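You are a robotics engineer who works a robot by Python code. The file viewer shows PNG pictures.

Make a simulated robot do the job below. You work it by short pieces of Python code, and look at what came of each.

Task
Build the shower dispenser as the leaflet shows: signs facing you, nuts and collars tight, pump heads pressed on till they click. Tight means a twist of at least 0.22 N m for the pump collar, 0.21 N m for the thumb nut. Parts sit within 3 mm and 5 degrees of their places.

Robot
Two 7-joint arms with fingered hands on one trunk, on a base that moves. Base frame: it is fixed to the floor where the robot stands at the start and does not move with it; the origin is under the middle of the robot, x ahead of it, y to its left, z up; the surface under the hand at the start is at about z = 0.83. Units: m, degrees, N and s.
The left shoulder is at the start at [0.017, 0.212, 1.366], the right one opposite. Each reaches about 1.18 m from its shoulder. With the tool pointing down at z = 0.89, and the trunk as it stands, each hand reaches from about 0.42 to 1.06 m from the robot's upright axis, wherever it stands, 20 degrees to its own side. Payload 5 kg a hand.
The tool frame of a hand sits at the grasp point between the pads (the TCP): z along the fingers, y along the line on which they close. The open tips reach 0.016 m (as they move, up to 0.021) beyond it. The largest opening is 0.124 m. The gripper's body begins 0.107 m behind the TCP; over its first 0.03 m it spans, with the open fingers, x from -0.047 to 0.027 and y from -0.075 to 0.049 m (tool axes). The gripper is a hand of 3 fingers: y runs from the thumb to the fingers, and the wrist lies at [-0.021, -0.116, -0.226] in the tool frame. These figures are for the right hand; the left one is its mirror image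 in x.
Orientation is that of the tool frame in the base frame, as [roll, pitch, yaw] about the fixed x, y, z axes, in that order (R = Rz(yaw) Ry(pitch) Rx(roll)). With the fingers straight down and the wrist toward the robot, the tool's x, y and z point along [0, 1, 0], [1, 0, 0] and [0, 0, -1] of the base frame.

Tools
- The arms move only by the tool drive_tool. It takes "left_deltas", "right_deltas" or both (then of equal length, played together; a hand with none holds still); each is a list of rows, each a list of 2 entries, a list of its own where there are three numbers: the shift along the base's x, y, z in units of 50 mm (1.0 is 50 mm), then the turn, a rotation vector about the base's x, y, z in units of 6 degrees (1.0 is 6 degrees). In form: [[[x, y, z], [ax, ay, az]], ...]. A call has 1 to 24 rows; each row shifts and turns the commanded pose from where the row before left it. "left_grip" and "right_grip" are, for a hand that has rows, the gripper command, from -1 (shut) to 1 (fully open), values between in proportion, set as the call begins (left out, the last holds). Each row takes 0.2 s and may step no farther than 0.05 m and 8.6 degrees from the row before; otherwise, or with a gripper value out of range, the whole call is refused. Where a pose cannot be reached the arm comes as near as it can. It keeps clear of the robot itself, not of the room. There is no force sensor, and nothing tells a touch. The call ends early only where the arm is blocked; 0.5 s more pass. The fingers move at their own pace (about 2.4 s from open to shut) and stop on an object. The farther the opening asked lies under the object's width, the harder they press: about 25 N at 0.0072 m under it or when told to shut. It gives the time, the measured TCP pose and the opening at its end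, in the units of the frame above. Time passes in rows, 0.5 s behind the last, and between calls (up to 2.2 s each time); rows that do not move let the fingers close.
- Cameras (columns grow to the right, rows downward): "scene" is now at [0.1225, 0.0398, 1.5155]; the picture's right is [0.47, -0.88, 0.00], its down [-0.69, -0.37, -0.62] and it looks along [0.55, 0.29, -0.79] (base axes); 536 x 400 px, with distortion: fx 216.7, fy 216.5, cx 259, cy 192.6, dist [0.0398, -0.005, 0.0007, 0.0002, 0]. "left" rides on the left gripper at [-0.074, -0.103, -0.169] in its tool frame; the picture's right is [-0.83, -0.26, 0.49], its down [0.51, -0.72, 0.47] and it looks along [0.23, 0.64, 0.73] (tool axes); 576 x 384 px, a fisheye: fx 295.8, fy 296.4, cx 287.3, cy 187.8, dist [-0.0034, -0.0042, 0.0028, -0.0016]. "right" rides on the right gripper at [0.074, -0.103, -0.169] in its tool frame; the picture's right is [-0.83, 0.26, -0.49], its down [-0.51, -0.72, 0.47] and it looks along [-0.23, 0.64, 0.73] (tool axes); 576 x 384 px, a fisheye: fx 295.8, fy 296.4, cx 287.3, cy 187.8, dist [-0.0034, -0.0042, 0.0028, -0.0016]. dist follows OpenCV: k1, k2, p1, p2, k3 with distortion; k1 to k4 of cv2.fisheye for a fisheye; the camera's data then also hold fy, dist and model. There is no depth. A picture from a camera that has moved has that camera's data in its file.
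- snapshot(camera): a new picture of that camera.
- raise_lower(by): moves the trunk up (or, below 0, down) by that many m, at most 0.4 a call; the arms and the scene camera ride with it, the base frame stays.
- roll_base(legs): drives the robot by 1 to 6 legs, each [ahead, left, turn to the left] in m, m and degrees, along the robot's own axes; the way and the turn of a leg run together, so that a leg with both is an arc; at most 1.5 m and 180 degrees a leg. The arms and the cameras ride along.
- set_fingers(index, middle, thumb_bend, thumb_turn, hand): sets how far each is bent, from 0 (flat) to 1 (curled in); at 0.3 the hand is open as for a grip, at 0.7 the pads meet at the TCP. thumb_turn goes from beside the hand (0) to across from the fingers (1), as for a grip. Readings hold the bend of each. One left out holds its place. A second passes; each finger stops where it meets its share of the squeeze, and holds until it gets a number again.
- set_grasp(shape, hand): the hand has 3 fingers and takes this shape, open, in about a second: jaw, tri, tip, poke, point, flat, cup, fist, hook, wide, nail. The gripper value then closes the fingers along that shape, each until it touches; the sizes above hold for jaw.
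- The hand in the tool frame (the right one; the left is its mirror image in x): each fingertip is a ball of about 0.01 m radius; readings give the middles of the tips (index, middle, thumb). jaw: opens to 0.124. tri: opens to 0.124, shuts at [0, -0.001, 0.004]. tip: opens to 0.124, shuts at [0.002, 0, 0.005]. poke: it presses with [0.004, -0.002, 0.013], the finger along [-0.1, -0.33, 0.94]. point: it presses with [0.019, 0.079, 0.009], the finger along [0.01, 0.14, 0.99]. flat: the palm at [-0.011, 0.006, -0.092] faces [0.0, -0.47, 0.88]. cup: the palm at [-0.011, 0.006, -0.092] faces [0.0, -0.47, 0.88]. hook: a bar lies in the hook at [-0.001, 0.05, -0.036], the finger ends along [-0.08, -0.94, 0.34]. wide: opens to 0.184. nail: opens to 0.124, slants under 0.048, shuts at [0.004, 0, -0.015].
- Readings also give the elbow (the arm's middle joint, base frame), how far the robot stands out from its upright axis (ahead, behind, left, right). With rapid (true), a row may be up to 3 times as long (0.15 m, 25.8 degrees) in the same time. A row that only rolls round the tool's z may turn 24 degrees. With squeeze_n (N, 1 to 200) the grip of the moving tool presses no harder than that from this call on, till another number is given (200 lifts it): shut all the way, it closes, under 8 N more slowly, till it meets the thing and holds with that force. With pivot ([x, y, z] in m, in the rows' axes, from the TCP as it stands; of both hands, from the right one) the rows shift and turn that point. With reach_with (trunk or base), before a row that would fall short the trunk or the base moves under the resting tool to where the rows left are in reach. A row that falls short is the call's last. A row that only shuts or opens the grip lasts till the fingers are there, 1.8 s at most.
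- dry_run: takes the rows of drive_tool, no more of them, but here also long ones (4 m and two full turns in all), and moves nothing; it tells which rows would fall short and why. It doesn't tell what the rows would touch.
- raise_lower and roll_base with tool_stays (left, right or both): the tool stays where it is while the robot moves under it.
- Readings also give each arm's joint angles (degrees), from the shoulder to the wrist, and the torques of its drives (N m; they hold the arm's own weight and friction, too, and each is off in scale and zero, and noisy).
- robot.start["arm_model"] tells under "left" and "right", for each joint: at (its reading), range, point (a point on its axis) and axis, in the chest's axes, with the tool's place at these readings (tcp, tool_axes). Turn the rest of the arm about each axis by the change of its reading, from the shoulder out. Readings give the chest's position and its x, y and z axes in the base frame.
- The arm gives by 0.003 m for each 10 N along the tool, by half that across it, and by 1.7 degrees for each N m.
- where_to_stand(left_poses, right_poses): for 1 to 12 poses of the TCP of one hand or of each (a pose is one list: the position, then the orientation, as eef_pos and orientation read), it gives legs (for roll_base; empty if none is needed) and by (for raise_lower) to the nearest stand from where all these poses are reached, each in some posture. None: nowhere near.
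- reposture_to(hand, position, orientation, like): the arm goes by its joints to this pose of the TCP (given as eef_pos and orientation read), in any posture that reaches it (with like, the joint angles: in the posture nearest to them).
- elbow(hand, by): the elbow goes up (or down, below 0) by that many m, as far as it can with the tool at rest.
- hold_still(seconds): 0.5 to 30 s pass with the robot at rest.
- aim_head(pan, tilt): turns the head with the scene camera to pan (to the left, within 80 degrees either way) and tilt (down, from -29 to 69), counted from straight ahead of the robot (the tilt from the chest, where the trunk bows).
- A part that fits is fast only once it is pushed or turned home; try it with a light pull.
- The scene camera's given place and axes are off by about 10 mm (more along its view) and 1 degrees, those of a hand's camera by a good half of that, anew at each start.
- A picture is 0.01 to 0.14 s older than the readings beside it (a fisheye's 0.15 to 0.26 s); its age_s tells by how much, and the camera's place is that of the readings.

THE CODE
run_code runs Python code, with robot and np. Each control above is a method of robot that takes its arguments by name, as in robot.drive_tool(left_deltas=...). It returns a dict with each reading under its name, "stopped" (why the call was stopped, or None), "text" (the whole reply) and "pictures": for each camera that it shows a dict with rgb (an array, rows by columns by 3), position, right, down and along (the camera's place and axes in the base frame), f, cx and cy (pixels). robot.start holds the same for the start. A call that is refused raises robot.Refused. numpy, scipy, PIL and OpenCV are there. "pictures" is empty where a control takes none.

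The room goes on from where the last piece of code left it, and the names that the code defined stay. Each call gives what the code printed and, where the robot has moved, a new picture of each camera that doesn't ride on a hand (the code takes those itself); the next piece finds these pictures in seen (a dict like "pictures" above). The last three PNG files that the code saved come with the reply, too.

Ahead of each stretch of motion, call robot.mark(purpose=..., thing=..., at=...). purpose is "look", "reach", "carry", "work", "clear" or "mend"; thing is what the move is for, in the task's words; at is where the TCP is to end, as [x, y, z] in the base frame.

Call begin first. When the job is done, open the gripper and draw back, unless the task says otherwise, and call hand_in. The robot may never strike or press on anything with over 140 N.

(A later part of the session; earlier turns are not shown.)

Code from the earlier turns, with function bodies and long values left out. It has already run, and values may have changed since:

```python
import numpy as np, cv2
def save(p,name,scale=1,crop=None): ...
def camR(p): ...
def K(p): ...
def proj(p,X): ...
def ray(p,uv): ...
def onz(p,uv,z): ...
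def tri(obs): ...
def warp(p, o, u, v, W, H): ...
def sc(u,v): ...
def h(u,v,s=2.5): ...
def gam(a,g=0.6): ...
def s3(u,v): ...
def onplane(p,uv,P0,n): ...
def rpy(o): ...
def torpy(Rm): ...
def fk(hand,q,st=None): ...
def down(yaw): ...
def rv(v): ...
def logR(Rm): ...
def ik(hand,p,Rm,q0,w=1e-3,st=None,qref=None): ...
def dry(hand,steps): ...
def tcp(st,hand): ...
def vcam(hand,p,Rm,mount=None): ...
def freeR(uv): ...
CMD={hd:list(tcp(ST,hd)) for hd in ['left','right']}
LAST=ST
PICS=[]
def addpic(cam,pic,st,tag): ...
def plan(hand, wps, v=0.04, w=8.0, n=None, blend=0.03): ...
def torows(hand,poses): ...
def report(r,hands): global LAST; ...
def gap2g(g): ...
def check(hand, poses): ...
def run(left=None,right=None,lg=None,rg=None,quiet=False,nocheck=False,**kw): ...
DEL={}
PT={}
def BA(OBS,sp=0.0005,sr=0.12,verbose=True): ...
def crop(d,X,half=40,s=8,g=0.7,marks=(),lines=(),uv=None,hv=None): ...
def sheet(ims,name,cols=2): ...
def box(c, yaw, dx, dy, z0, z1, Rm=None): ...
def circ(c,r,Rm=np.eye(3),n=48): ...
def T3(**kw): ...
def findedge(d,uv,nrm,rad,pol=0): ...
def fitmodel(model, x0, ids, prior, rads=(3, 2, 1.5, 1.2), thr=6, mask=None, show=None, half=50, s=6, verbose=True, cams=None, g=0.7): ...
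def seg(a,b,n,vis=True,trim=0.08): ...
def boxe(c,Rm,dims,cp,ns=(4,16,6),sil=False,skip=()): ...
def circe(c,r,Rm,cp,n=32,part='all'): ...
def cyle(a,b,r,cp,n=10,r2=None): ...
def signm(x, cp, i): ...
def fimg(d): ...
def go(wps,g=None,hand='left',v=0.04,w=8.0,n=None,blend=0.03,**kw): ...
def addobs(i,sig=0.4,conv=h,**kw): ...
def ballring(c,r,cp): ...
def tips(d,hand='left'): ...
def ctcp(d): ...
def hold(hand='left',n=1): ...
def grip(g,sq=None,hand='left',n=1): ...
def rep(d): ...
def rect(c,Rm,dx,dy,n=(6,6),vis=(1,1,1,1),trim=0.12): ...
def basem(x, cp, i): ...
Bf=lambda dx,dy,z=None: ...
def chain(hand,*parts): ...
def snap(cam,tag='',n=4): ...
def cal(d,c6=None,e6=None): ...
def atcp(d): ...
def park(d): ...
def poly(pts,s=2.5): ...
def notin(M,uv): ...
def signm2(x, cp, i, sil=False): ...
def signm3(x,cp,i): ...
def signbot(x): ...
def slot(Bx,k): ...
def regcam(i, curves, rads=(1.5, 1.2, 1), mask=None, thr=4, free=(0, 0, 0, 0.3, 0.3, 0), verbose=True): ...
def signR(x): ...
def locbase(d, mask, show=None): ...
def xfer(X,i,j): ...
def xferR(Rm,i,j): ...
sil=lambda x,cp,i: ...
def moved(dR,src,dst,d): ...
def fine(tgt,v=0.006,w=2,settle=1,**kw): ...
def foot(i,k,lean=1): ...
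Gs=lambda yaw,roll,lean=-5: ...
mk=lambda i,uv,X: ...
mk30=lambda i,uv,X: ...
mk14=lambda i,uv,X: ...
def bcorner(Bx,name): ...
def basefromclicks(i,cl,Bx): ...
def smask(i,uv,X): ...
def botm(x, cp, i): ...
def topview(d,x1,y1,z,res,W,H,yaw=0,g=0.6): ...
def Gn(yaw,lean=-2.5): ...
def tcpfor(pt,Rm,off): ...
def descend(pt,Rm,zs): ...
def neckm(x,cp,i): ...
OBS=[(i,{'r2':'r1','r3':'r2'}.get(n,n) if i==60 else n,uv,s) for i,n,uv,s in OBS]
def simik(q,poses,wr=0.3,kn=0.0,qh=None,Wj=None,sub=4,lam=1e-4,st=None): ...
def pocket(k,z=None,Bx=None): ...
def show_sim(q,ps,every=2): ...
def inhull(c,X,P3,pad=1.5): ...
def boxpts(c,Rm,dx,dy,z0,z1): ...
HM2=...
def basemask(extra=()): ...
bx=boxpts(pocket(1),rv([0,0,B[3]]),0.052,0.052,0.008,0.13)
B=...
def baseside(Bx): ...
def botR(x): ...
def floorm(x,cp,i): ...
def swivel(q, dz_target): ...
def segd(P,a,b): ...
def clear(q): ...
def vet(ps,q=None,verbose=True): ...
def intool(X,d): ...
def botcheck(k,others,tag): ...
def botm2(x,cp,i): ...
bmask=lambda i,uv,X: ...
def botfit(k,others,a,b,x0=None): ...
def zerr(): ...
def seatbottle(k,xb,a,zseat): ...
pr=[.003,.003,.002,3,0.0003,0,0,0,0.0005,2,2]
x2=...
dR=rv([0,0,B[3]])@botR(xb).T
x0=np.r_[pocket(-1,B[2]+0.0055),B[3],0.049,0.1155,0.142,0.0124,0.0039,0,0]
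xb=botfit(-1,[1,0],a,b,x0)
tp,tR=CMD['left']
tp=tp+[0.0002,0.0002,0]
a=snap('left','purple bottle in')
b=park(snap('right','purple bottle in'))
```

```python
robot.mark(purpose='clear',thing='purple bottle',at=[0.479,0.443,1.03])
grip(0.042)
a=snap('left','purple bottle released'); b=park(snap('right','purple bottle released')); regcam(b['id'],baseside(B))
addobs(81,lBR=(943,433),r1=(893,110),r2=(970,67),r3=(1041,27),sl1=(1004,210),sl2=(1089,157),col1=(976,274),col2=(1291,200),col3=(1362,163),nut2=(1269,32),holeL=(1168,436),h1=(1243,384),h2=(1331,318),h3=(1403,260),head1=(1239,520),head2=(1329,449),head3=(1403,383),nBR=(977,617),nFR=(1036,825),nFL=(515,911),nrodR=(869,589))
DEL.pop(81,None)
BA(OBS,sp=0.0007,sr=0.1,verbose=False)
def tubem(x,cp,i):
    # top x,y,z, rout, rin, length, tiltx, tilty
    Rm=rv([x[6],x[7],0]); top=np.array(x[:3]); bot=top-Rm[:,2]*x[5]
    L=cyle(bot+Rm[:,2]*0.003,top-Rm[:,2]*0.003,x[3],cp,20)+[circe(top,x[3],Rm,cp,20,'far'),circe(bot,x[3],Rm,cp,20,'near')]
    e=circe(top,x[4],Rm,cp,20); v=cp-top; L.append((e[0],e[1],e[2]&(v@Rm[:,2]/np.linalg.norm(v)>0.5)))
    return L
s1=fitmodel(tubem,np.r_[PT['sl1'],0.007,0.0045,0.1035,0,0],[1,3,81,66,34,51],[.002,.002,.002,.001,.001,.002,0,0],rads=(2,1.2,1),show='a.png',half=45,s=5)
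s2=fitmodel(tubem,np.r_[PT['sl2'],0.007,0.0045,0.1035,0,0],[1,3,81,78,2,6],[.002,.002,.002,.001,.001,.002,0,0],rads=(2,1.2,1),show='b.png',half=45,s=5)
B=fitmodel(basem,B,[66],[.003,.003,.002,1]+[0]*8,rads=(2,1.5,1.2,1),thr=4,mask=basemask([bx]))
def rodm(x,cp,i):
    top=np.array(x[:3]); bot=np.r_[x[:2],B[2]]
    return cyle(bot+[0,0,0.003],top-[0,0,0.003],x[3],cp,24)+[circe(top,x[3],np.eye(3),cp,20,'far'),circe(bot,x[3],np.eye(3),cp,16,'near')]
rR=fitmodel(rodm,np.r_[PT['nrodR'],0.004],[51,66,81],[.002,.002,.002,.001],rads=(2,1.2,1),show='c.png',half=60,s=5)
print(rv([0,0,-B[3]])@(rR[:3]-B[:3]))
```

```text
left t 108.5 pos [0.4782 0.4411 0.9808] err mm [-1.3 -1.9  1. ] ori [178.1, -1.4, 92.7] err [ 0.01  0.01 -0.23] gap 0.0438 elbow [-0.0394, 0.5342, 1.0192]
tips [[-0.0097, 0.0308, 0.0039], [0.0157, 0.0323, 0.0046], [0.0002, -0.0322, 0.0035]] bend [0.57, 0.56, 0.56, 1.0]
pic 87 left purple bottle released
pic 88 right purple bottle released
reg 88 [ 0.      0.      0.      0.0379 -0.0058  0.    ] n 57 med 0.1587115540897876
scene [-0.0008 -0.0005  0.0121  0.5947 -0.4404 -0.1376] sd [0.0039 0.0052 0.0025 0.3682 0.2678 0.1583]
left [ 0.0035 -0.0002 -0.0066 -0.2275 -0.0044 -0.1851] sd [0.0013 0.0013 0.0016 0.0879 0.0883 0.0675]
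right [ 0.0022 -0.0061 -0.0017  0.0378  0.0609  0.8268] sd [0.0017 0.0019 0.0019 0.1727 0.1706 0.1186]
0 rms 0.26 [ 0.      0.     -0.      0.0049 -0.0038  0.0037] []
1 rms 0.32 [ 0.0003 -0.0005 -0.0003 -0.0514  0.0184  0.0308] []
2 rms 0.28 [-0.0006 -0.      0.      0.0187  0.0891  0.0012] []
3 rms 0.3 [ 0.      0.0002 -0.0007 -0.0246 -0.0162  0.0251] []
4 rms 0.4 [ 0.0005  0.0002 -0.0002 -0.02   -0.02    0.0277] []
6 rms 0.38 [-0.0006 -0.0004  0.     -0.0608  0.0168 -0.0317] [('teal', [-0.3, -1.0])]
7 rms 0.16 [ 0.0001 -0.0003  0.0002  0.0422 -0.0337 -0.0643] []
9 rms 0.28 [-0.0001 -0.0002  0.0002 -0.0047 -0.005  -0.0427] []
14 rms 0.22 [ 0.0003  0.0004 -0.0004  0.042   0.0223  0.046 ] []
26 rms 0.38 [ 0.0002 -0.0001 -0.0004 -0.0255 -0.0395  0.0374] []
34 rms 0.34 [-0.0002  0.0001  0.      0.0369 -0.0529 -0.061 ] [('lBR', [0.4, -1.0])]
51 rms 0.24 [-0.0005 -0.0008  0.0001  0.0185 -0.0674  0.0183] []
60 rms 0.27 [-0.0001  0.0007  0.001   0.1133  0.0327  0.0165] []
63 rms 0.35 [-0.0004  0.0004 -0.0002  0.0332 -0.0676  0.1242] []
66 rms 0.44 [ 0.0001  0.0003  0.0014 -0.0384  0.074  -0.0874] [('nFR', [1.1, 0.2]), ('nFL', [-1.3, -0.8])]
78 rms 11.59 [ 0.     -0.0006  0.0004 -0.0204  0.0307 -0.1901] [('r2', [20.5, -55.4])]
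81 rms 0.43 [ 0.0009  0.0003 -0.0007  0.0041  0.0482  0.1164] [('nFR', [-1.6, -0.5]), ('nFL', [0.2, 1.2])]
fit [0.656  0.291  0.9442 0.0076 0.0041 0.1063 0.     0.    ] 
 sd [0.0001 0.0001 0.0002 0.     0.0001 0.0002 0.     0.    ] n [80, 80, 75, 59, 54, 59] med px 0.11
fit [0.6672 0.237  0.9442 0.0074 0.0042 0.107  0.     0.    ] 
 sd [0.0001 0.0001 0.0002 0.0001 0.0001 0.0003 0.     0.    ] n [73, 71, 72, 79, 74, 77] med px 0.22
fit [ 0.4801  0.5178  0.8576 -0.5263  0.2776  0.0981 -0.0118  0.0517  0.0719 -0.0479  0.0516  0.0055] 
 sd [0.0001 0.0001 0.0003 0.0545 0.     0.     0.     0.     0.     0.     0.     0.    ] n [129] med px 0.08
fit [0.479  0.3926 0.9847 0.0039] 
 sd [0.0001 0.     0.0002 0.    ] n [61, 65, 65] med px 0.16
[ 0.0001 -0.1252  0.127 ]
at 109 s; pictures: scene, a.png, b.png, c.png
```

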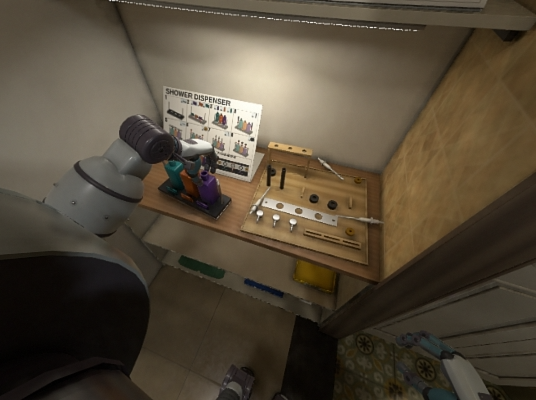

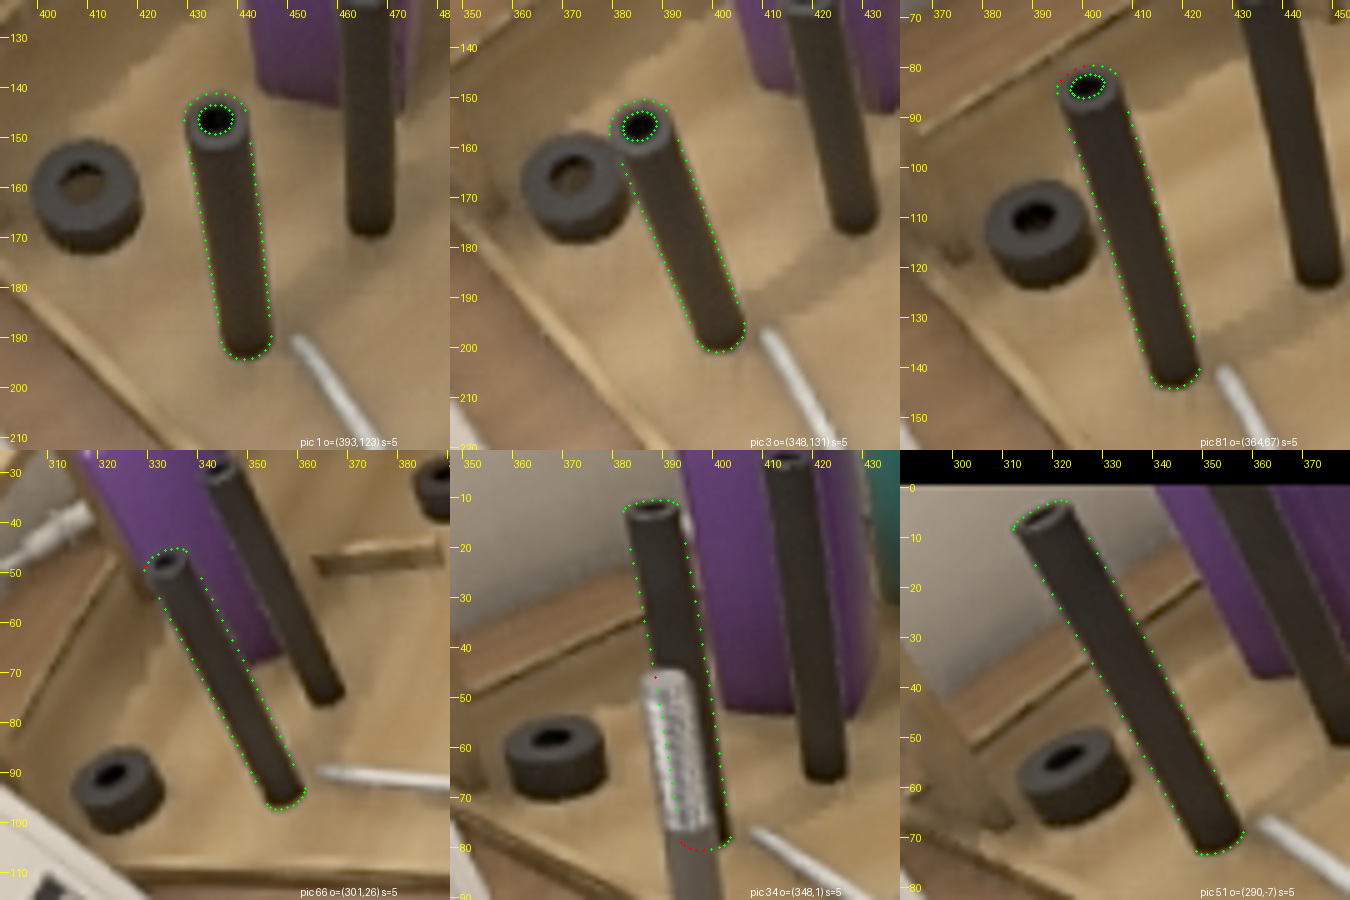

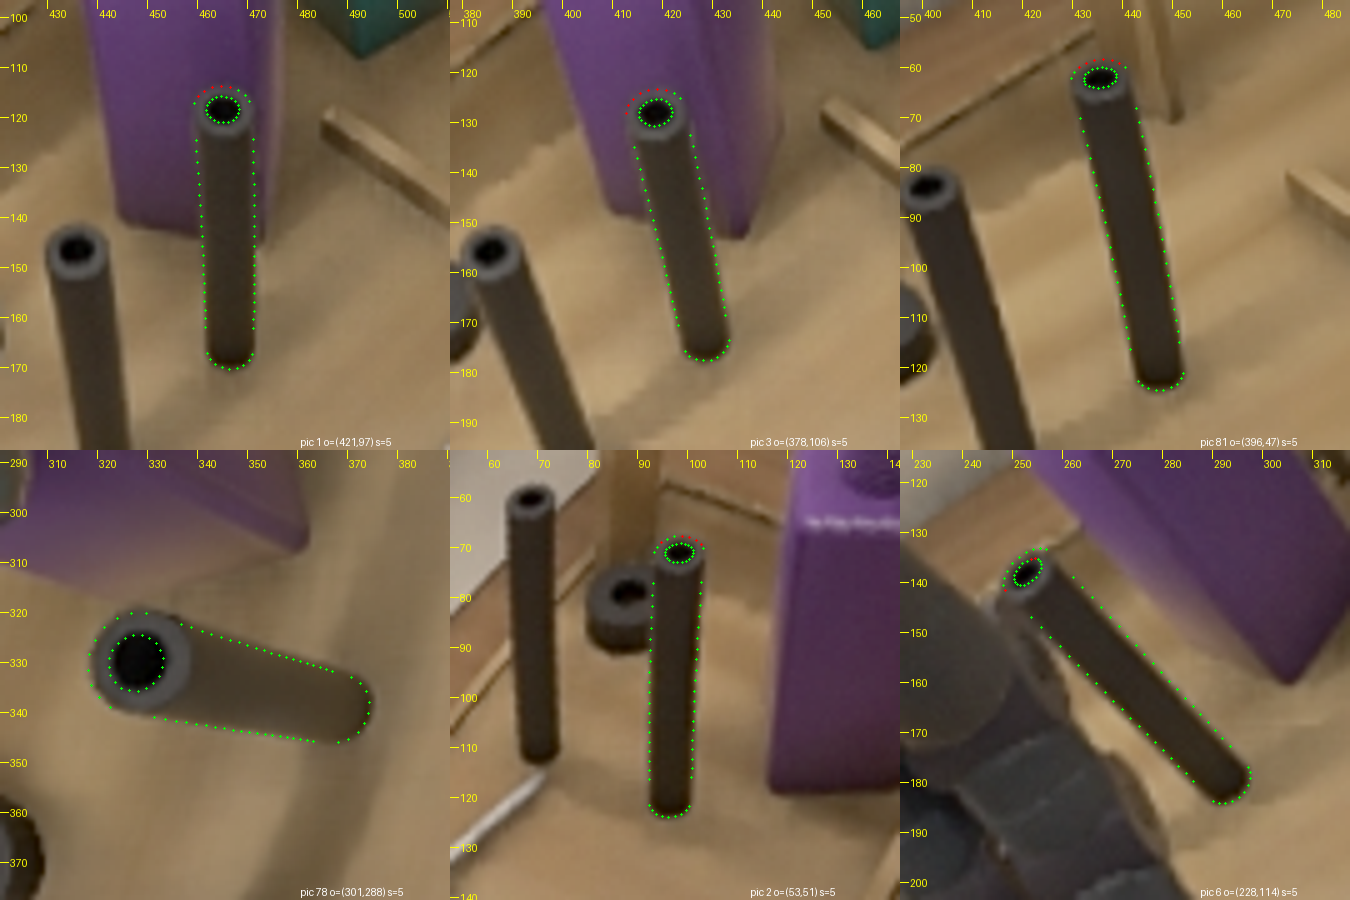

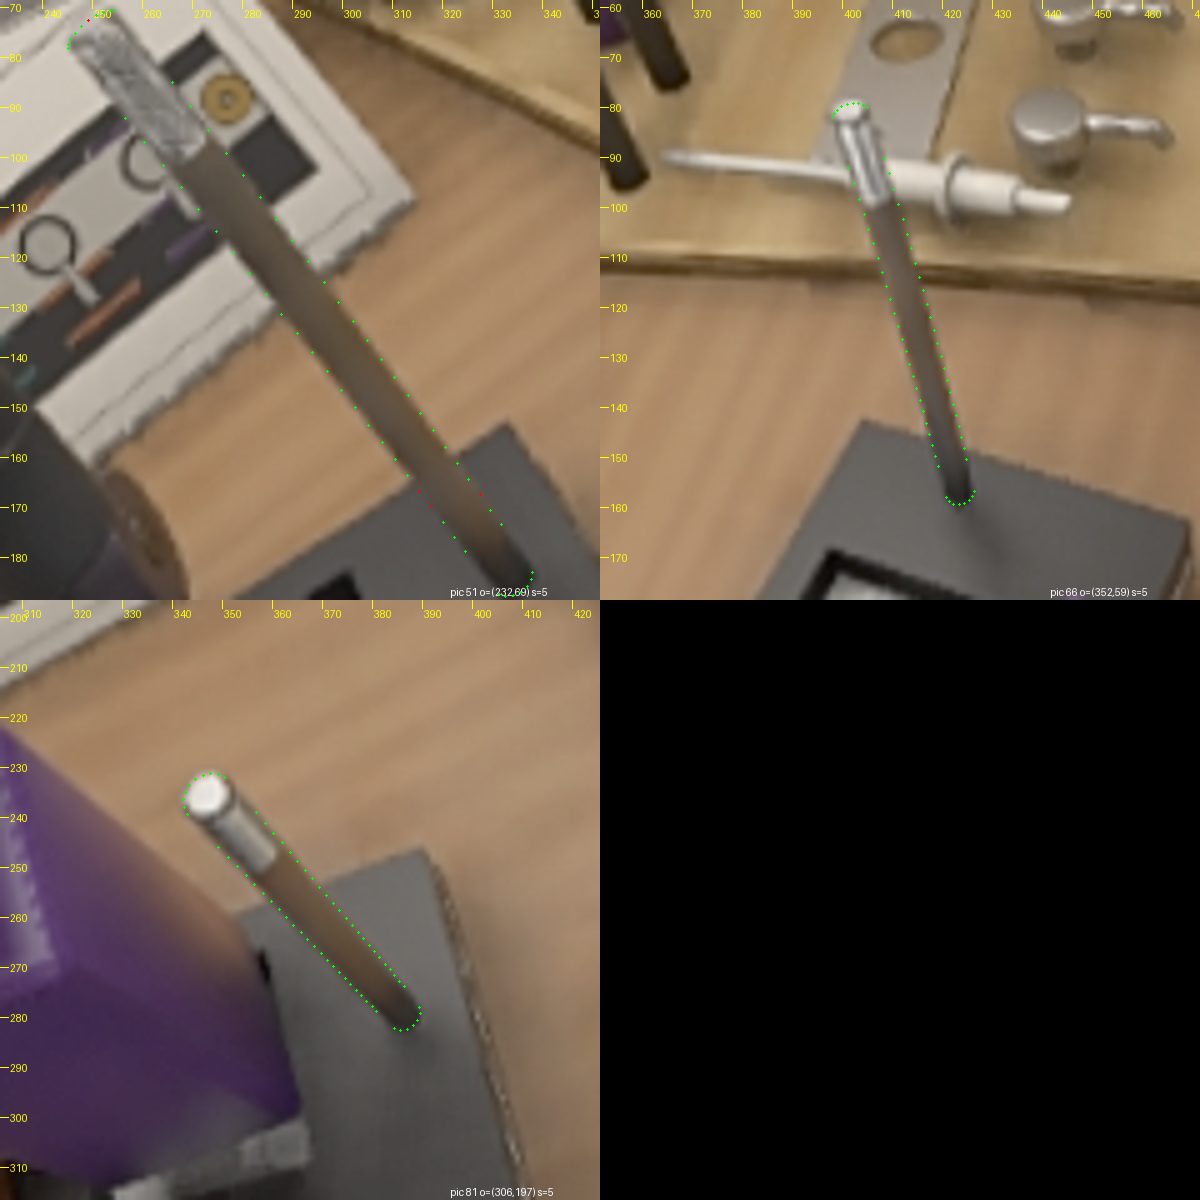

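```python
OBS=[(i,'r1' if (i==78 and n=='r2') else n,uv,s) for i,n,uv,s in OBS]
BA(OBS,sp=0.0007,sr=0.1,verbose=False)
s1=fitmodel(tubem,s1,[1,3,81,66,34,51],[.002,.002,.002,.001,.001,.002,0,0],rads=(1.5,1.2,1))
s2=fitmodel(tubem,s2,[1,3,81,78,2,6],[.002,.002,.002,.001,.001,.002,0,0],rads=(1.5,1.2,1))
B=fitmodel(basem,B,[66],[.003,.003,.002,1]+[0]*8,rads=(1.5,1.2,1),thr=4,mask=basemask([bx]))
rR=fitmodel(rodm,rR,[51,66,81],[.002,.002,.002,.001],rads=(1.5,1.2,1))
Rs=Gn(85,-3); p1=tcpfor(s1[:3]-[0,0,0.015],Rs,[0.004,0.001,0.0043])
p,Rm=CMD['left']
ps=plan('left',[(p+[0,0,0.05],None),([0.58,0.35,1.03],Rs),(p1+[0,0,0.06],Rs),(p1+[0,0,0.035],None)],v=0.04,blend=0.02)+descend(p1,Rs,(0.035,))
assert vet(ps)
robot.mark(purpose='reach',thing='sleeve',at=p1.tolist())
run(ps,lg=gap2g(0.036))
a=snap('left','over sleeve 1'); b=park(snap('right','over sleeve 1'))
t1=fitmodel(tubem,s1,[a['id']],[.002,.002,0,0,0,0,0,0],rads=(2.5,1.2,1),mask=lambda i,uv,X:notin(HM2,uv)|(uv[:,1]<268),show='a.png',half=60,s=7)
print(intool(t1[:3]-[0,0,0.015-0.035],a))
```

```text
scene [-0.0008 -0.0003  0.0119  0.5914 -0.4394 -0.1174] sd [0.0039 0.0052 0.0025 0.3698 0.2679 0.1584]
left [ 0.0039 -0.     -0.0067 -0.2147 -0.0346 -0.1752] sd [0.0013 0.0013 0.0016 0.0858 0.0874 0.0673]
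right [ 0.0023 -0.0062 -0.0019 -0.016   0.0596  0.8266] sd [0.0017 0.0019 0.0019 0.1711 0.1702 0.1181]
0 rms 0.26 [ 0.      0.     -0.      0.005  -0.0038  0.0036] []
1 rms 0.32 [ 0.0003 -0.0005 -0.0004 -0.0455  0.0162  0.0225] []
2 rms 0.27 [-0.0006 -0.      0.      0.0124  0.0957 -0.002 ] []
3 rms 0.31 [ 0.      0.0002 -0.0008 -0.0219 -0.0173  0.015 ] []
4 rms 0.39 [ 0.0005  0.0002 -0.0003 -0.0236 -0.0152  0.0262] []
6 rms 0.37 [-0.0006 -0.0003 -0.     -0.0659  0.0262 -0.0427] [('teal', [-0.2, -1.0])]
7 rms 0.16 [ 0.0001 -0.0003  0.0003  0.0535 -0.0417 -0.0611] []
9 rms 0.27 [-0.0001 -0.0002  0.0002 -0.0158  0.0051 -0.042 ] []
14 rms 0.22 [ 0.0003  0.0004 -0.0003  0.0485  0.0191  0.0449] []
26 rms 0.39 [ 0.0002 -0.0001 -0.0005 -0.0383 -0.0287  0.0333] []
34 rms 0.35 [-0.0002  0.0001  0.      0.0488 -0.0537 -0.0615] [('lBR', [0.5, -1.0])]
51 rms 0.23 [-0.0005 -0.0008  0.      0.0279 -0.0754  0.0224] []
60 rms 0.27 [0.     0.0008 0.0008 0.0847 0.0325 0.0036] []
63 rms 0.33 [-0.0002  0.0002 -0.0004  0.0158 -0.068   0.0976] []
66 rms 0.44 [ 0.0002  0.0002  0.0014 -0.0248  0.0769 -0.0959] [('nFR', [1.1, 0.2]), ('nFL', [-1.2, -0.7])]
78 rms 0.2 [-0.0002 -0.0003  0.0011 -0.0269  0.0171 -0.0772] []
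81 rms 0.42 [ 0.0009  0.0003 -0.0007  0.0124  0.0427  0.1137] [('nFR', [-1.6, -0.5]), ('nFL', [0.2, 1.2])]
fit [0.6559 0.2909 0.944  0.0076 0.0041 0.1062 0.     0.    ] 
 sd [0.0001 0.0001 0.0002 0.     0.0001 0.0002 0.     0.    ] n [80, 80, 75, 59, 54, 59] med px 0.1
fit [0.6668 0.237  0.9442 0.0076 0.0043 0.1067 0.     0.    ] 
 sd [0.0001 0.     0.0001 0.     0.0001 0.0003 0.     0.    ] n [76, 73, 72, 79, 73, 78] med px 0.19
fit [ 0.48    0.5178  0.8575 -0.5397  0.2776  0.0981 -0.0118  0.0517  0.0719 -0.0479  0.0516  0.0055] 
 sd [0.0001 0.0001 0.0003 0.0541 0.     0.     0.     0.     0.     0.     0.     0.    ] n [129] med px 0.09
fit [0.4789 0.3925 0.9844 0.0039] 
 sd [0.0001 0.     0.0002 0.    ] n [62, 65, 65] med px 0.18
rows 11 clear asm/shelf/wall/table [0.073 0.128 0.193 0.128] err 0.0 margin [ 63.  58. 126.  11. 123.  29. 153.] end [ 27.  35. -12. 115.  29. -81.  19.] [0.16 0.48 1.  ]
left t 111.0 pos [0.6525 0.2876 0.9688] err mm [-1.8  0.6  0.5] ori [177.2, 0.0, 85.2] err [0.02 0.2  0.2 ] gap 0.0358 elbow [0.1652, 0.4773, 0.9942]
pic 89 left over sleeve 1
pic 90 right over sleeve 1
fit [0.6555 0.2919 0.944  0.0076 0.0041 0.1062 0.     0.    ] 
 sd [0.0001 0.0001 0.     0.     0.     0.     0.     0.    ] n [71] med px 0.16
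[0.005  0.002  0.0055]
at 111 s; pictures: scene, a.png
```

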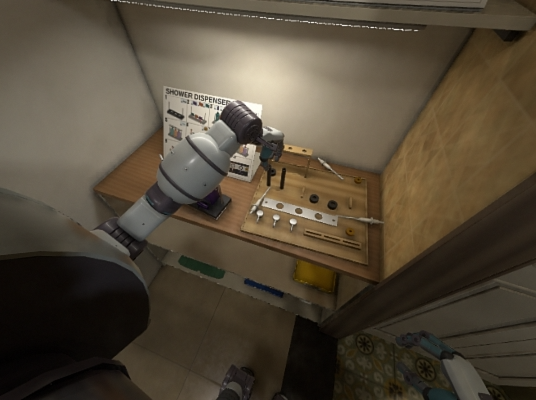

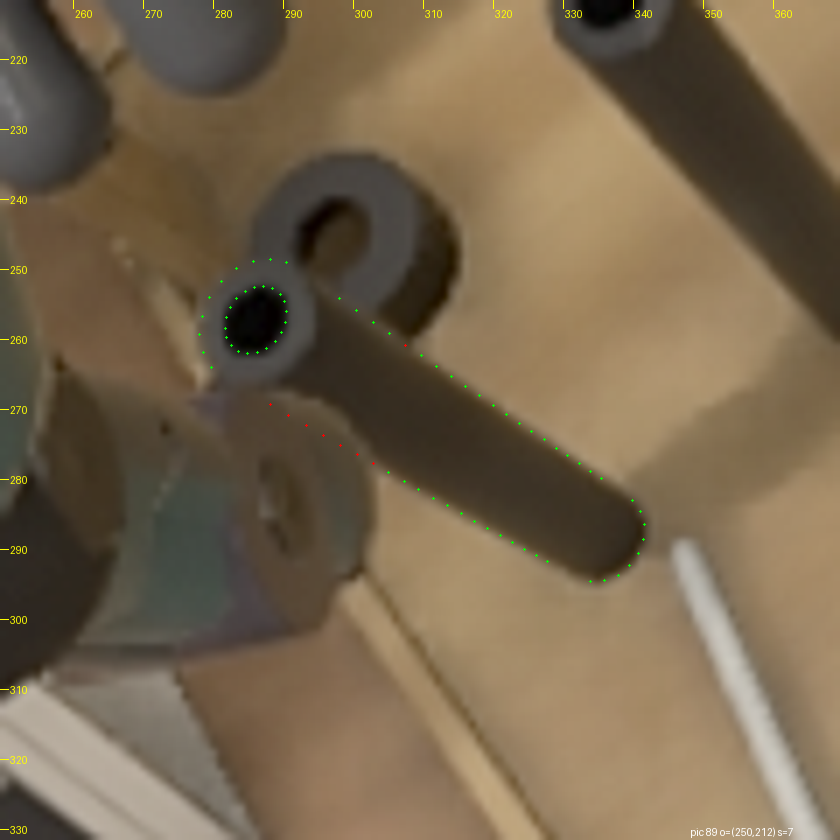

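```python
p1=p1+[0.0007,0.0009,0]
run(descend(p1,Rs,(0.02,0.006,0,0)))
grip(0,12)
a=snap('left','sleeve 1 gripped'); pg=a['id']
def rod(s,z=0.9844): return pocket(s*0.1252/B[8],z)
Rb=Gn(85,-3); hv=tcpfor(rod(1)+[0,0,0.014+0.0912],Rb,[0.004,0.001,0.0043])
p=CMD['left'][0]
ps=chain('left',([(p+[0,0,0.012],None)],dict(v=0.012,blend=0.0005)),([(p+[0,0,0.05],None),([0.60,0.40,1.08],None),([0.53,0.58,1.115],Rb),(hv+[0,0,0.018],None)],dict(v=0.04,blend=0.03)))+descend(hv,Rb,(0.008,0,0))
assert vet(ps)
robot.mark(purpose='carry',thing='sleeve',at=(hv-[0,0,0.14]).tolist())
run(ps)
a=snap('left','sleeve 1 hover'); b=park(snap('right','sleeve 1 hover'))
save(a,'l.png',2.5); sheet([crop(PICS[pg],s1[:3]-[0,0,0.05],55,7),crop(a,hv-[0,0,0.07],55,7),crop(b,rod(1),38,10)],'a.png')
```

```text
left t 111.9 pos [0.6532 0.2864 0.9341] err mm [-1.8 -1.5  0.8] ori [177.2, 0.0, 85.2] err [0.02 0.2  0.2 ] gap 0.0358 elbow [0.1471, 0.4737, 0.9853]
left t 113.6 pos [0.6533 0.2864 0.934 ] err mm [-1.7 -1.5  0.7] ori [177.2, 0.0, 85.2] err [0.02 0.2  0.2 ] gap 0.0057 elbow [0.1471, 0.4737, 0.9853]
tips [[-0.0083, 0.0055, 0.0036], [0.015, 0.013, 0.0043], [0.0002, -0.0143, 0.0032]] bend [0.71, 0.68, 0.67, 1.0]
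pic 91 left sleeve 1 gripped
rows 19 clear asm/shelf/wall/table [0.056 0.103 0.157 0.122] err 0.0 margin [ 67.  57. 105.  23. 100.  26. 153.] end [  1.  48.  42. 112.  63. -88. -11.] [-0.    0.58  1.07]
left t 117.6 pos [0.4786 0.6396 1.0955] err mm [-1.   0.5  1.7] ori [177.2, 0.1, 85.2] err [-0.08  0.21  0.2 ] gap 0.0002 elbow [-0.0021, 0.581, 1.0622]
pic 92 left sleeve 1 hover
pic 93 right sleeve 1 hover
at 118 s; pictures: scene, l.png, a.png
```

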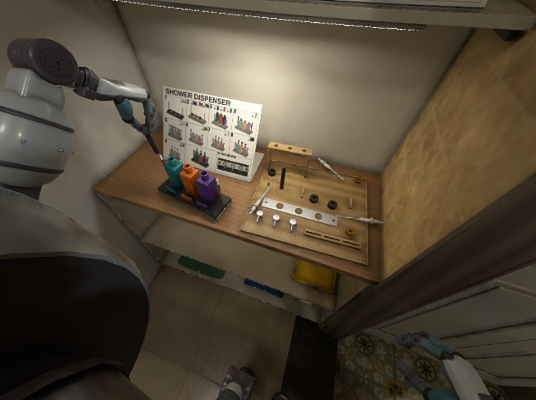

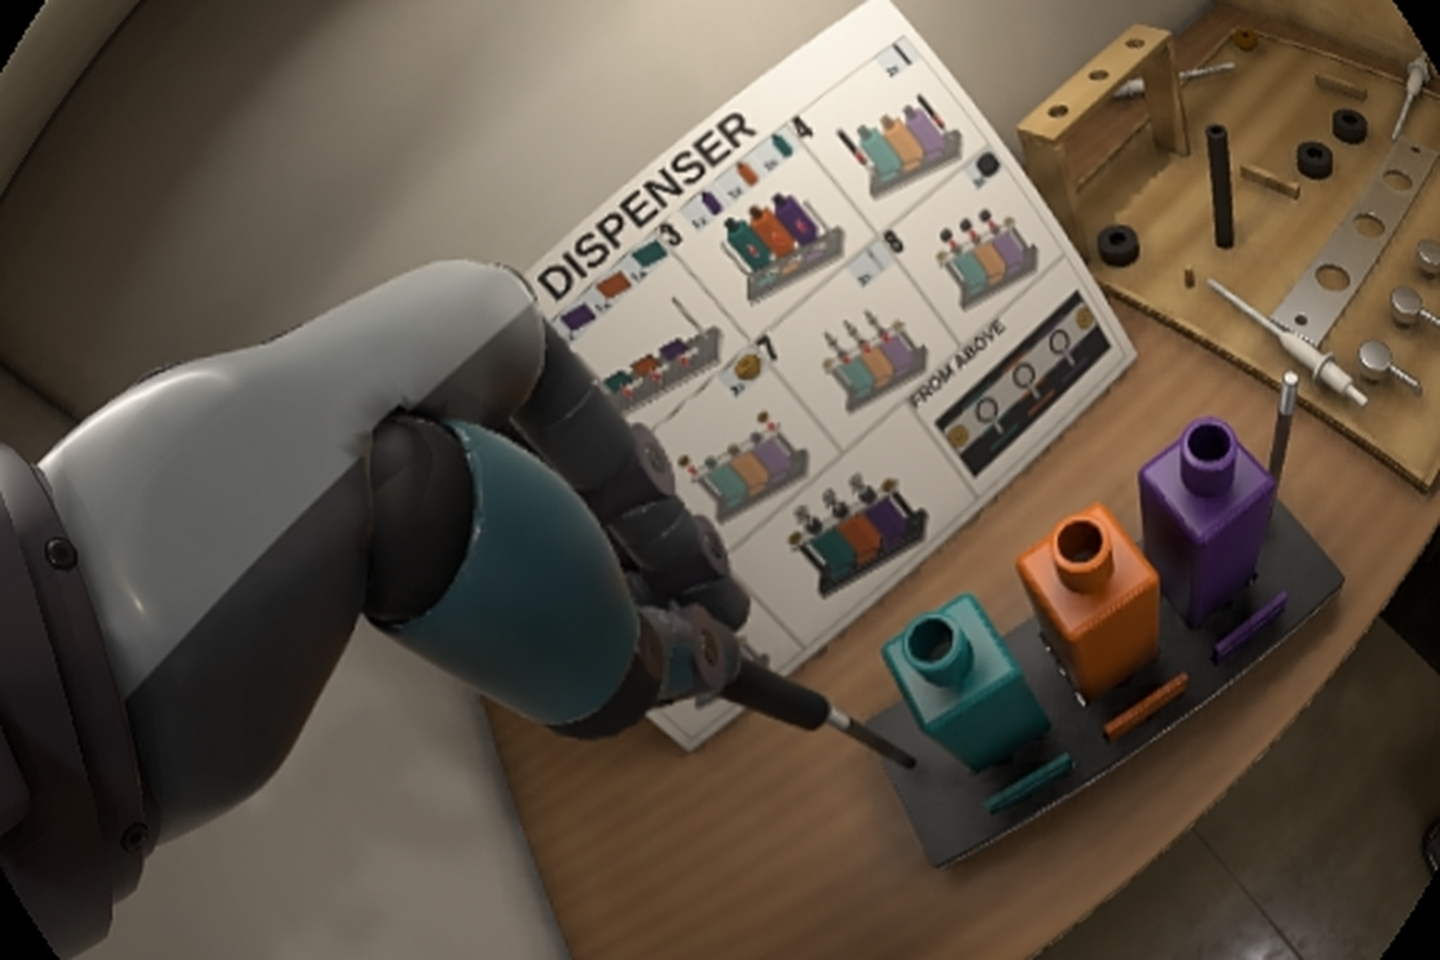

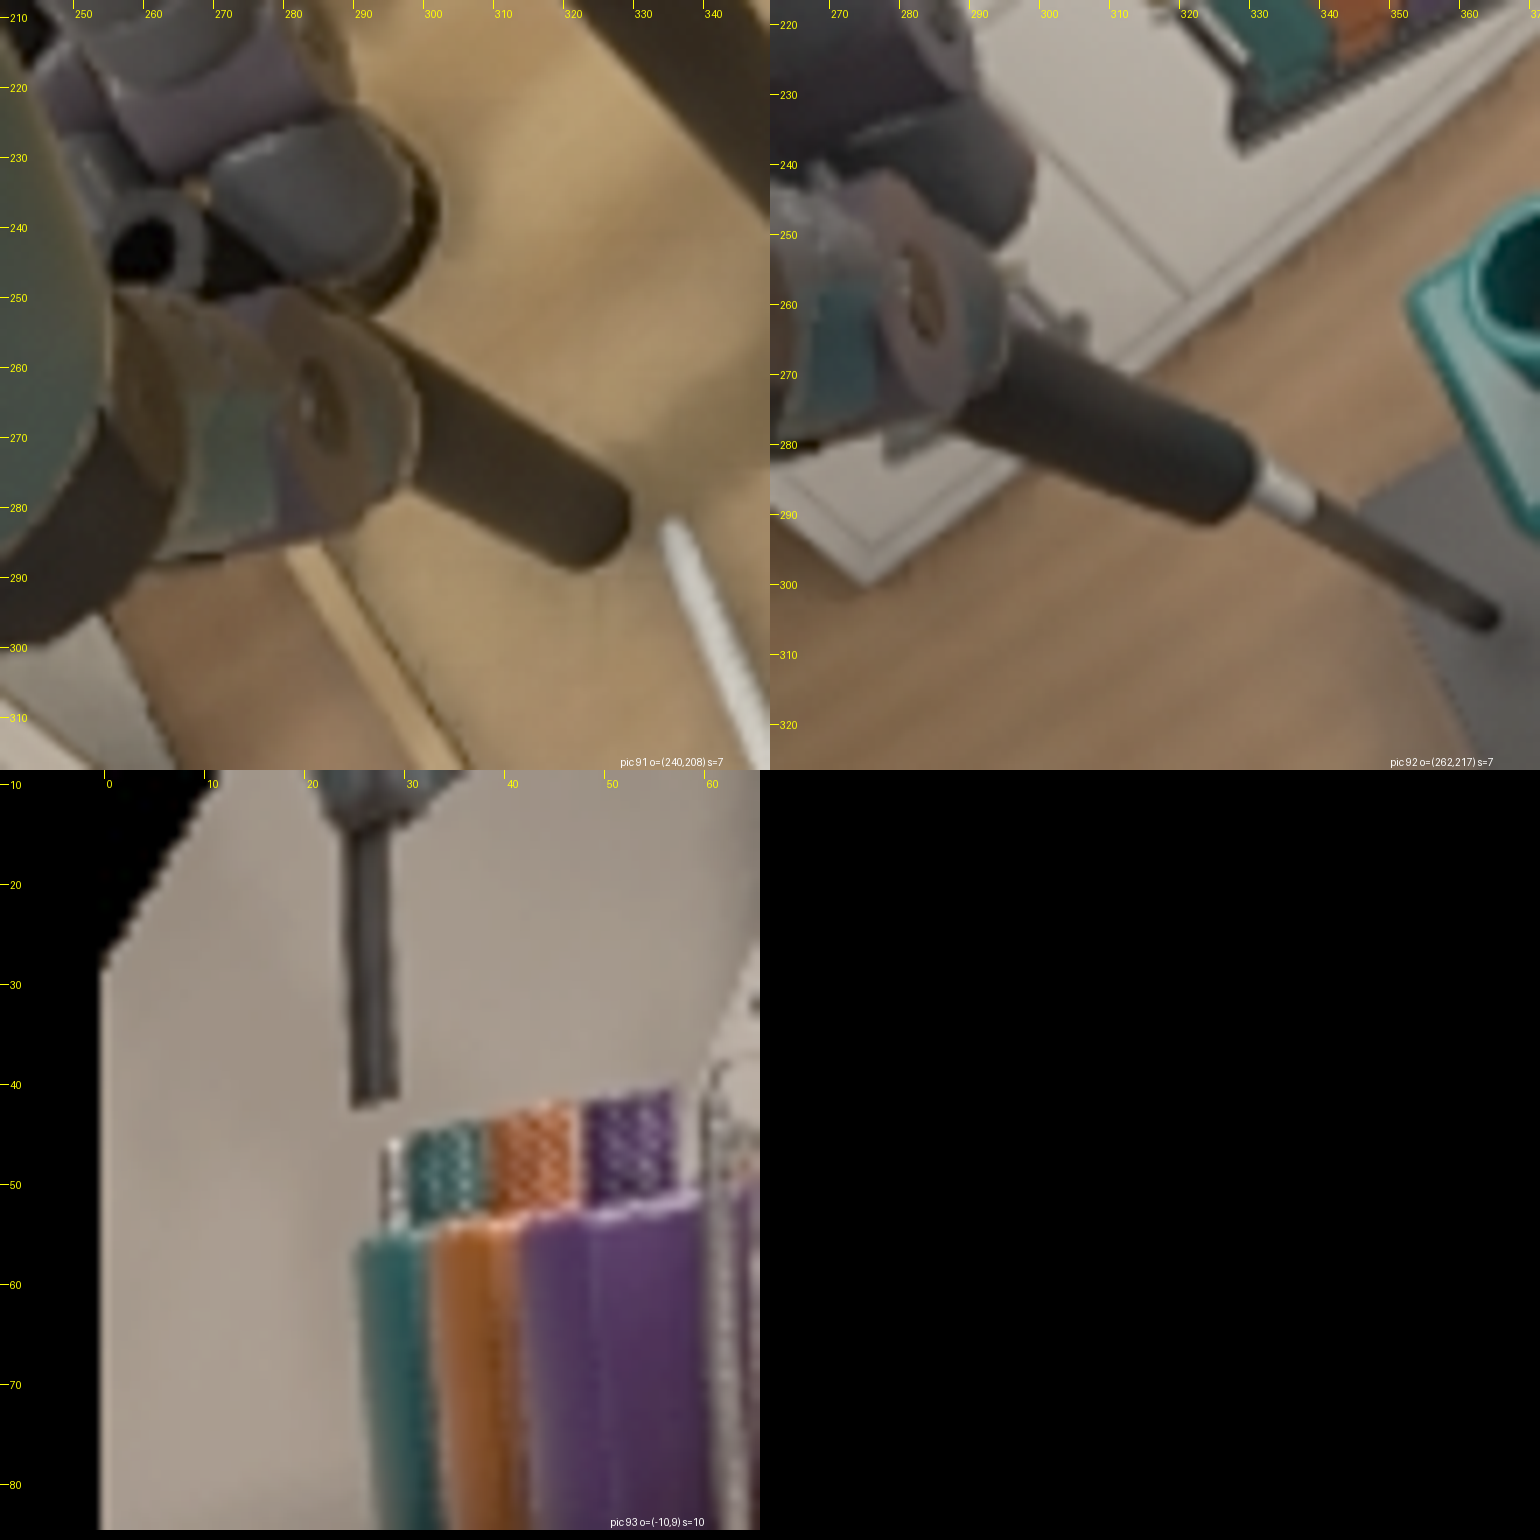

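```python
print(LAST['left_fingertips'],LAST['left_bend'])
addobs(92,lBR=(1138,356),r1=(1058,110),r2=(1099,75),r3=(1135,43),sl2=(1216,130),col1=(1116,235),holeL=(1300,320),h1=(1331,277),h2=(1368,225),h3=(1398,180),head1=(1375,356),nFR=(1344,578),nFL=(938,866),nrodR=(1291,379),lBL=(689,751))
BA(OBS,sp=0.0007,sr=0.1,verbose=False)
RB=rv([0,0,B[3]]); occ3=[boxpts(pocket(j),RB,0.052,0.052,0.0,0.135) for j in (-1,0,1)]
def rodL_curves(cp,i):
    return cyle(rod(1,B[2]+0.003),rod(1,0.978),0.0039,cp,30)+[circe(rod(1,B[2]),0.0039,np.eye(3),cp,16,'near')]
B92=fitmodel(basem,B,[92],[.003,.003,.002,1]+[0]*8,rads=(2,1.5,1.2,1),thr=4,mask=basemask(occ3)); 
rl=fitmodel(rodm,np.r_[rod(1),0.0039],[92],[.002,.002,0,0],rads=(2,1.2,1),mask=lambda i,uv,X:uv[:,0]>333,show='a.png',half=40,s=9); print(rl[:3]-rod(1))
nks=[fitmodel(neckm,np.r_[pocket(k,0.9875),0.0095,0.0124],[92],[.002,.002,0,0,0],rads=(2.5,1.5,1),verbose=False) for k in (1,0,-1)]
print([(n[:3]-pocket(k)).round(4) for n,k in zip(nks,(1,0,-1))])
```

```text
[[-0.0074, 0.0003, 0.0041], [0.0155, 0.0097, 0.0051], [0.0007, -0.0113, 0.0029]] [0.71, 0.69, 0.69, 1.0]
scene [-0.001  -0.0005  0.012   0.5741 -0.4162 -0.1253] sd [0.0039 0.0052 0.0025 0.3683 0.2676 0.1574]
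left [ 0.0037 -0.0001 -0.0066 -0.2015  0.0134 -0.1969] sd [0.0013 0.0013 0.0016 0.0846 0.0834 0.0645]
right [ 0.0024 -0.0065 -0.0019 -0.0326  0.0643  0.8069] sd [0.0017 0.0018 0.0019 0.1704 0.1697 0.1173]
0 rms 0.26 [ 0.      0.     -0.      0.0047 -0.0037  0.0035] []
1 rms 0.33 [ 0.0003 -0.0005 -0.0005 -0.0362  0.0169  0.0285] []
2 rms 0.27 [-0.0006 -0.      0.      0.0137  0.0984 -0.0026] []
3 rms 0.31 [ 0.0001  0.0003 -0.0009 -0.0115 -0.0142  0.0198] []
4 rms 0.39 [ 0.0005  0.0002 -0.0002 -0.0233 -0.0141  0.0269] []
6 rms 0.37 [-0.0006 -0.0003  0.     -0.0536  0.0324 -0.042 ] [('teal', [-0.2, -1.0])]
7 rms 0.16 [ 0.0001 -0.0003  0.0003  0.0525 -0.0444 -0.0634] []
9 rms 0.27 [-0.0001 -0.0002  0.0003 -0.0058  0.0063 -0.0412] []
14 rms 0.22 [ 0.0004  0.0003 -0.0005  0.0668  0.02    0.044 ] []
26 rms 0.39 [ 0.0002 -0.0001 -0.0004 -0.0295 -0.0313  0.0363] []
34 rms 0.38 [-0.0002  0.0001 -0.0001  0.0675 -0.0522 -0.0611] [('lBR', [0.6, -1.1])]
51 rms 0.24 [-0.0005 -0.0007 -0.0001  0.0453 -0.0841  0.0057] []
60 rms 0.27 [0.     0.0008 0.0008 0.0908 0.034  0.0025] []
63 rms 0.33 [-0.0002  0.0003 -0.0004  0.0182 -0.0722  0.105 ] []
66 rms 0.44 [ 0.0001  0.0002  0.0009 -0.0317  0.0456 -0.0749] [('nFL', [-0.6, -1.4])]
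78 rms 0.2 [-0.0002 -0.0002  0.0011 -0.0216  0.0015 -0.0842] []
81 rms 0.46 [ 0.0008  0.0004 -0.001   0.0125  0.0263  0.1132] [('nFR', [-1.7, -0.8]), ('nFL', [0.3, 1.4])]
92 rms 0.35 [-0.     -0.0003  0.0013 -0.1553  0.0648 -0.0134] [('col1', [0.4, 1.1])]
fit [ 0.4784  0.5175  0.8577 -0.5827  0.2776  0.0981 -0.0118  0.0517  0.0719 -0.0479  0.0516  0.0055] 
 sd [0.0002 0.0003 0.0006 0.1192 0.     0.     0.     0.     0.     0.     0.     0.    ] n [46] med px 0.12
fit [0.4814 0.6425 0.9844 0.0039] 
 sd [0.0003 0.0002 0.     0.    ] n [53] med px 0.18
[ 0.0002 -0.0004  0.    ]
[array([ 0.0005, -0.0005,  0.13  ]), array([ 0.   , -0.001,  0.13 ]), array([ 0.0008, -0.0002,  0.13  ])]
at 118 s; pictures: a.png
```

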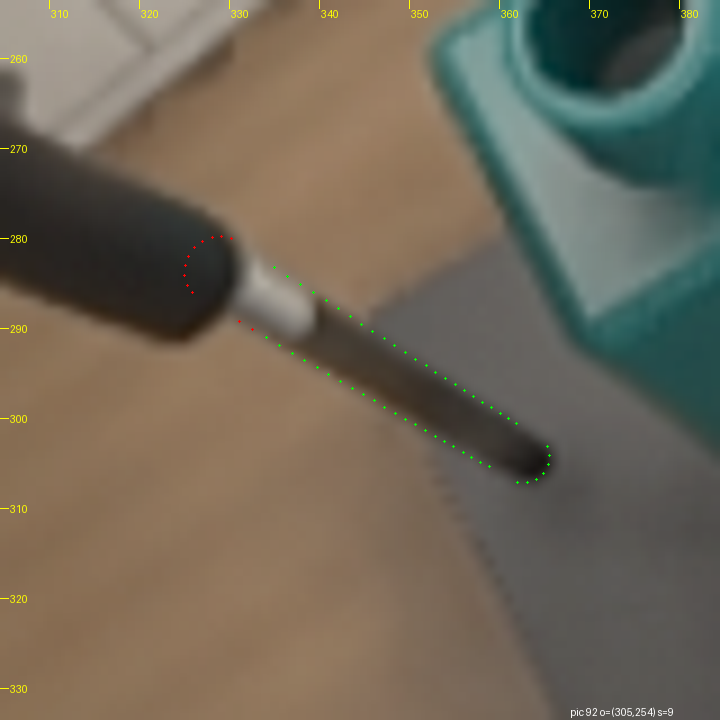

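```python
park(PICS[93]); regcam(93,baseside(B))
regcam(93,lambda cp,i:cyle(rod(1,0.965),rod(1,0.982),0.0039,cp,10)[:0]+baseside(B)(cp,i))
def tubeb(x,cp,i):
    # bottom x,y,z, tiltx, tilty, r, len
    Rm=rv([x[3],x[4],0]); bot=np.array(x[:3]); top=bot+Rm[:,2]*x[6]
    return cyle(bot+Rm[:,2]*0.001,top-Rm[:,2]*0.03,x[5],cp,30)+[circe(bot,x[5],Rm,cp,24,'near')]
tmask=lambda i,uv,X:notin(HM2,uv) if PICS[i]['cam']=='left' else uv[:,1]>3
xs=fitmodel(tubeb,np.r_[rod(1)+[-0.003,0.002,0.012],-3,0,0.0076,0.1062],[92,93],[.003,.003,.003,3,3,0,0],rads=(3,2,1.2,1),mask=tmask,show='a.png',half=35,s=11)
print(xs[:3]-rl[:3]); 
top=xs[:3]+rv([xs[3],xs[4],0])[:,2]*0.0912; print(intool(top,PICS[92]))
d=PICS[93]; crop(d,rod(1),16,24,lines=[l[0] for l in cyle(rod(1,0.96),rod(1,0.9844),0.0039,cal(d)['position'],10)]+[circ(rod(1),0.0039)]).save('b.png')
```

```text
reg 93 [ 0.      0.      0.      0.0399 -0.0172  0.    ] n 56 med 0.1374487986782242
reg 93 [0.     0.     0.     0.0019 0.0008 0.    ] n 56 med 0.13530888152633197
fit [ 0.4766  0.6432  0.9987 -5.1925  0.1417  0.0076  0.1062] 
 sd [0.0003 0.0002 0.0004 0.7279 0.4597 0.     0.    ] n [41, 71] med px 0.14
[-0.0048  0.0006  0.0143]
[ 0.0124 -0.0033  0.0063]
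at 118 s; pictures: a.png, b.png
```

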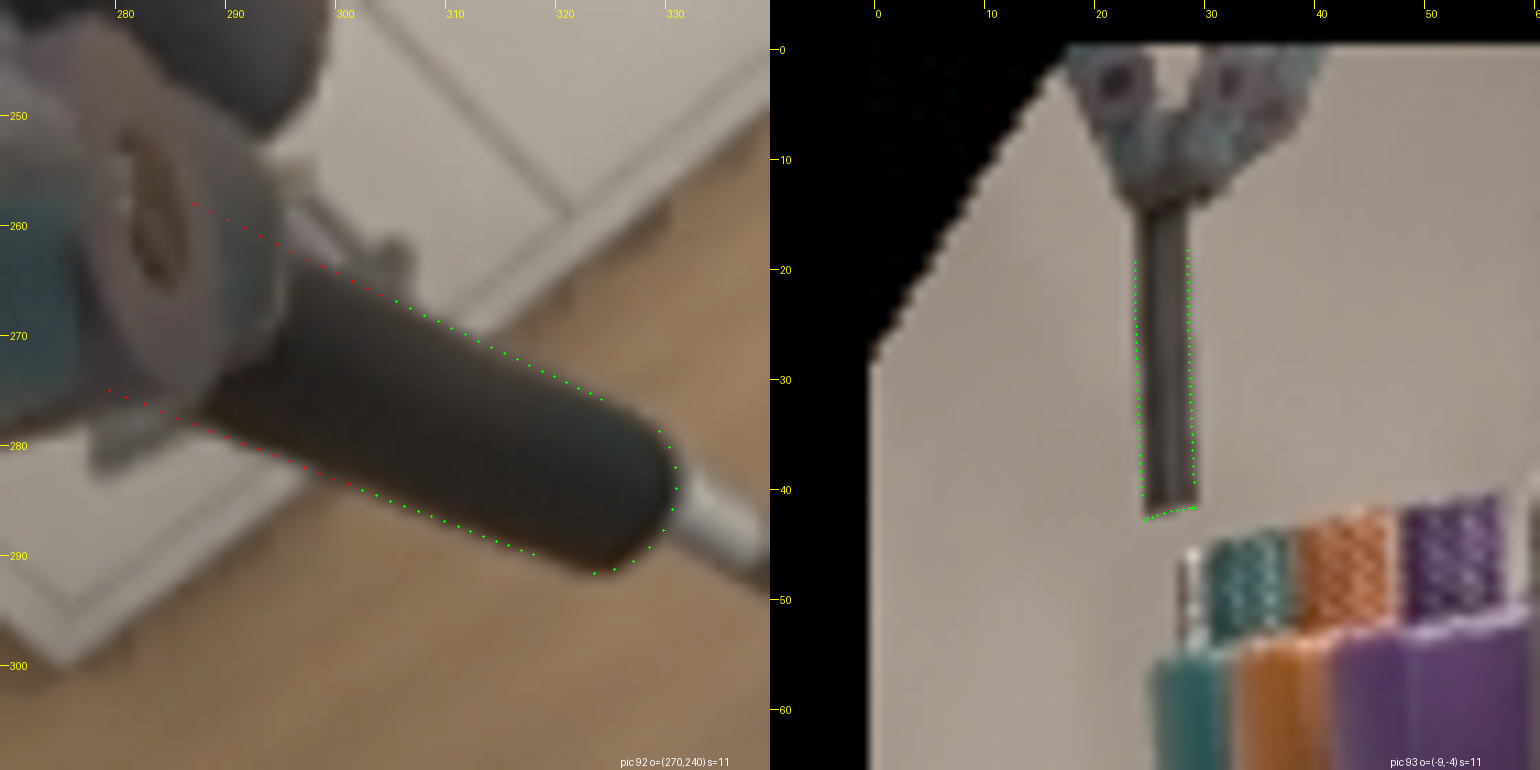

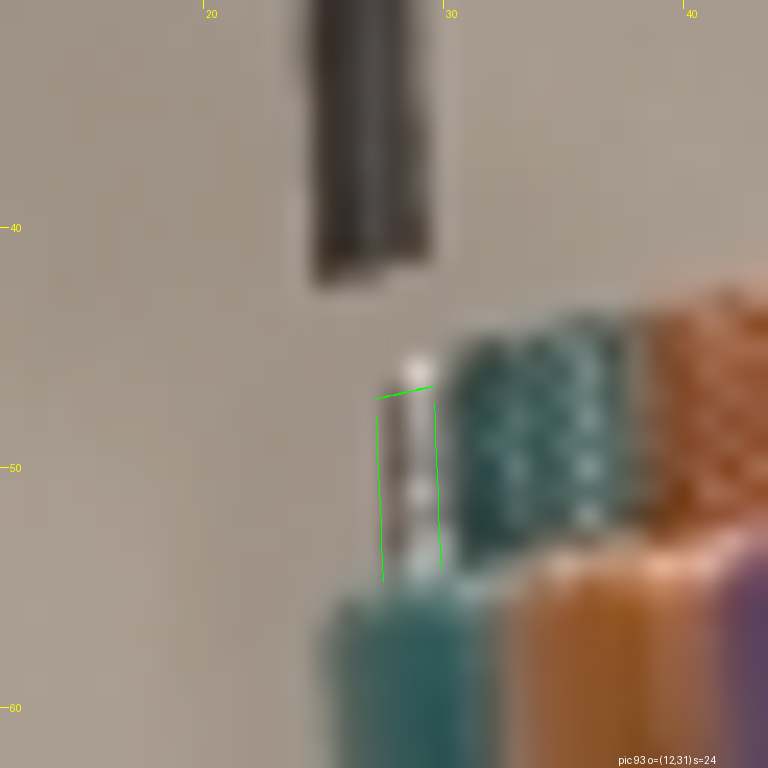

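```python
rT=rl[:3].copy()
dR=rv([xs[3],xs[4],0]).T
tp,tR=moved(dR,xs[:3],rT+[0,0,0.0105],PICS[92])
run(plan('left',[(tp,tR)],v=0.004,w=2,blend=0.0005)+descend(tp,tR,(-0.003,-0.0055,-0.0055)))
def sleevecheck(s,gap,tag,show='a.png',tilt=(0,0)):
    a=snap('left',tag); b=park(snap('right',tag)); regcam(b['id'],baseside(B),verbose=False)
    def curves(cp,i):
        L=cyle(np.r_[rT[:2],B[2]+0.003],np.r_[rT[:2],0.972],0.0039,cp,30)+[circe(np.r_[rT[:2],B[2]],0.0039,np.eye(3),cp,16,'near')]
        for n in nks: L+=neckm(n,cp,i)
        return L
    regcam(a['id'],curves,rads=(2.5,1.5,1),mask=lambda i,uv,X:notin(HM2,uv)&((X[:,2]<0.955)|(X[:,2]>0.98)),free=(.0007,.0007,.0005,.15,.15,.15))
    xs=fitmodel(tubeb,np.r_[rT+[0,0,gap],tilt,0.0076,0.1062],[a['id'],b['id']],[.003,.003,.002,3,3,0,0],rads=(2,1.2,1),mask=tmask,show=show,half=35,s=11)
    print('offset',xs[:3]-rT,'tilt',xs[3:5],LAST['left_fingertips']); return a,xs
a,xs=sleevecheck(1,0.005,'sleeve 1 low')
```

```text
left t 119.1 pos [0.4831 0.6291 1.083 ] err mm [-1.1 -0.6 -0.8] ori [177.3, -5.3, 85.2] err [ 0.11 -0.02  0.21] gap 0.0002 elbow [-0.0081, 0.5806, 1.0593]
pic 94 left sleeve 1 low
pic 95 right sleeve 1 low
reg 94 [ 0.0006 -0.0004  0.0016  0.0616 -0.003  -0.0836] n 204 med 0.14546197279182882
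fit [ 0.4827  0.6418  0.9891 -2.2522  1.659   0.0076  0.1062] 
 sd [0.0003 0.0002 0.0004 0.6704 0.4784 0.     0.    ] n [38, 71] med px 0.09
offset [ 0.0014 -0.0008  0.0047] tilt [-2.2522  1.659 ] [[-0.0074, 0.0003, 0.0041], [0.0155, 0.0097, 0.0051], [0.0007, -0.0113, 0.0029]]
at 119 s; pictures: scene, a.png
```

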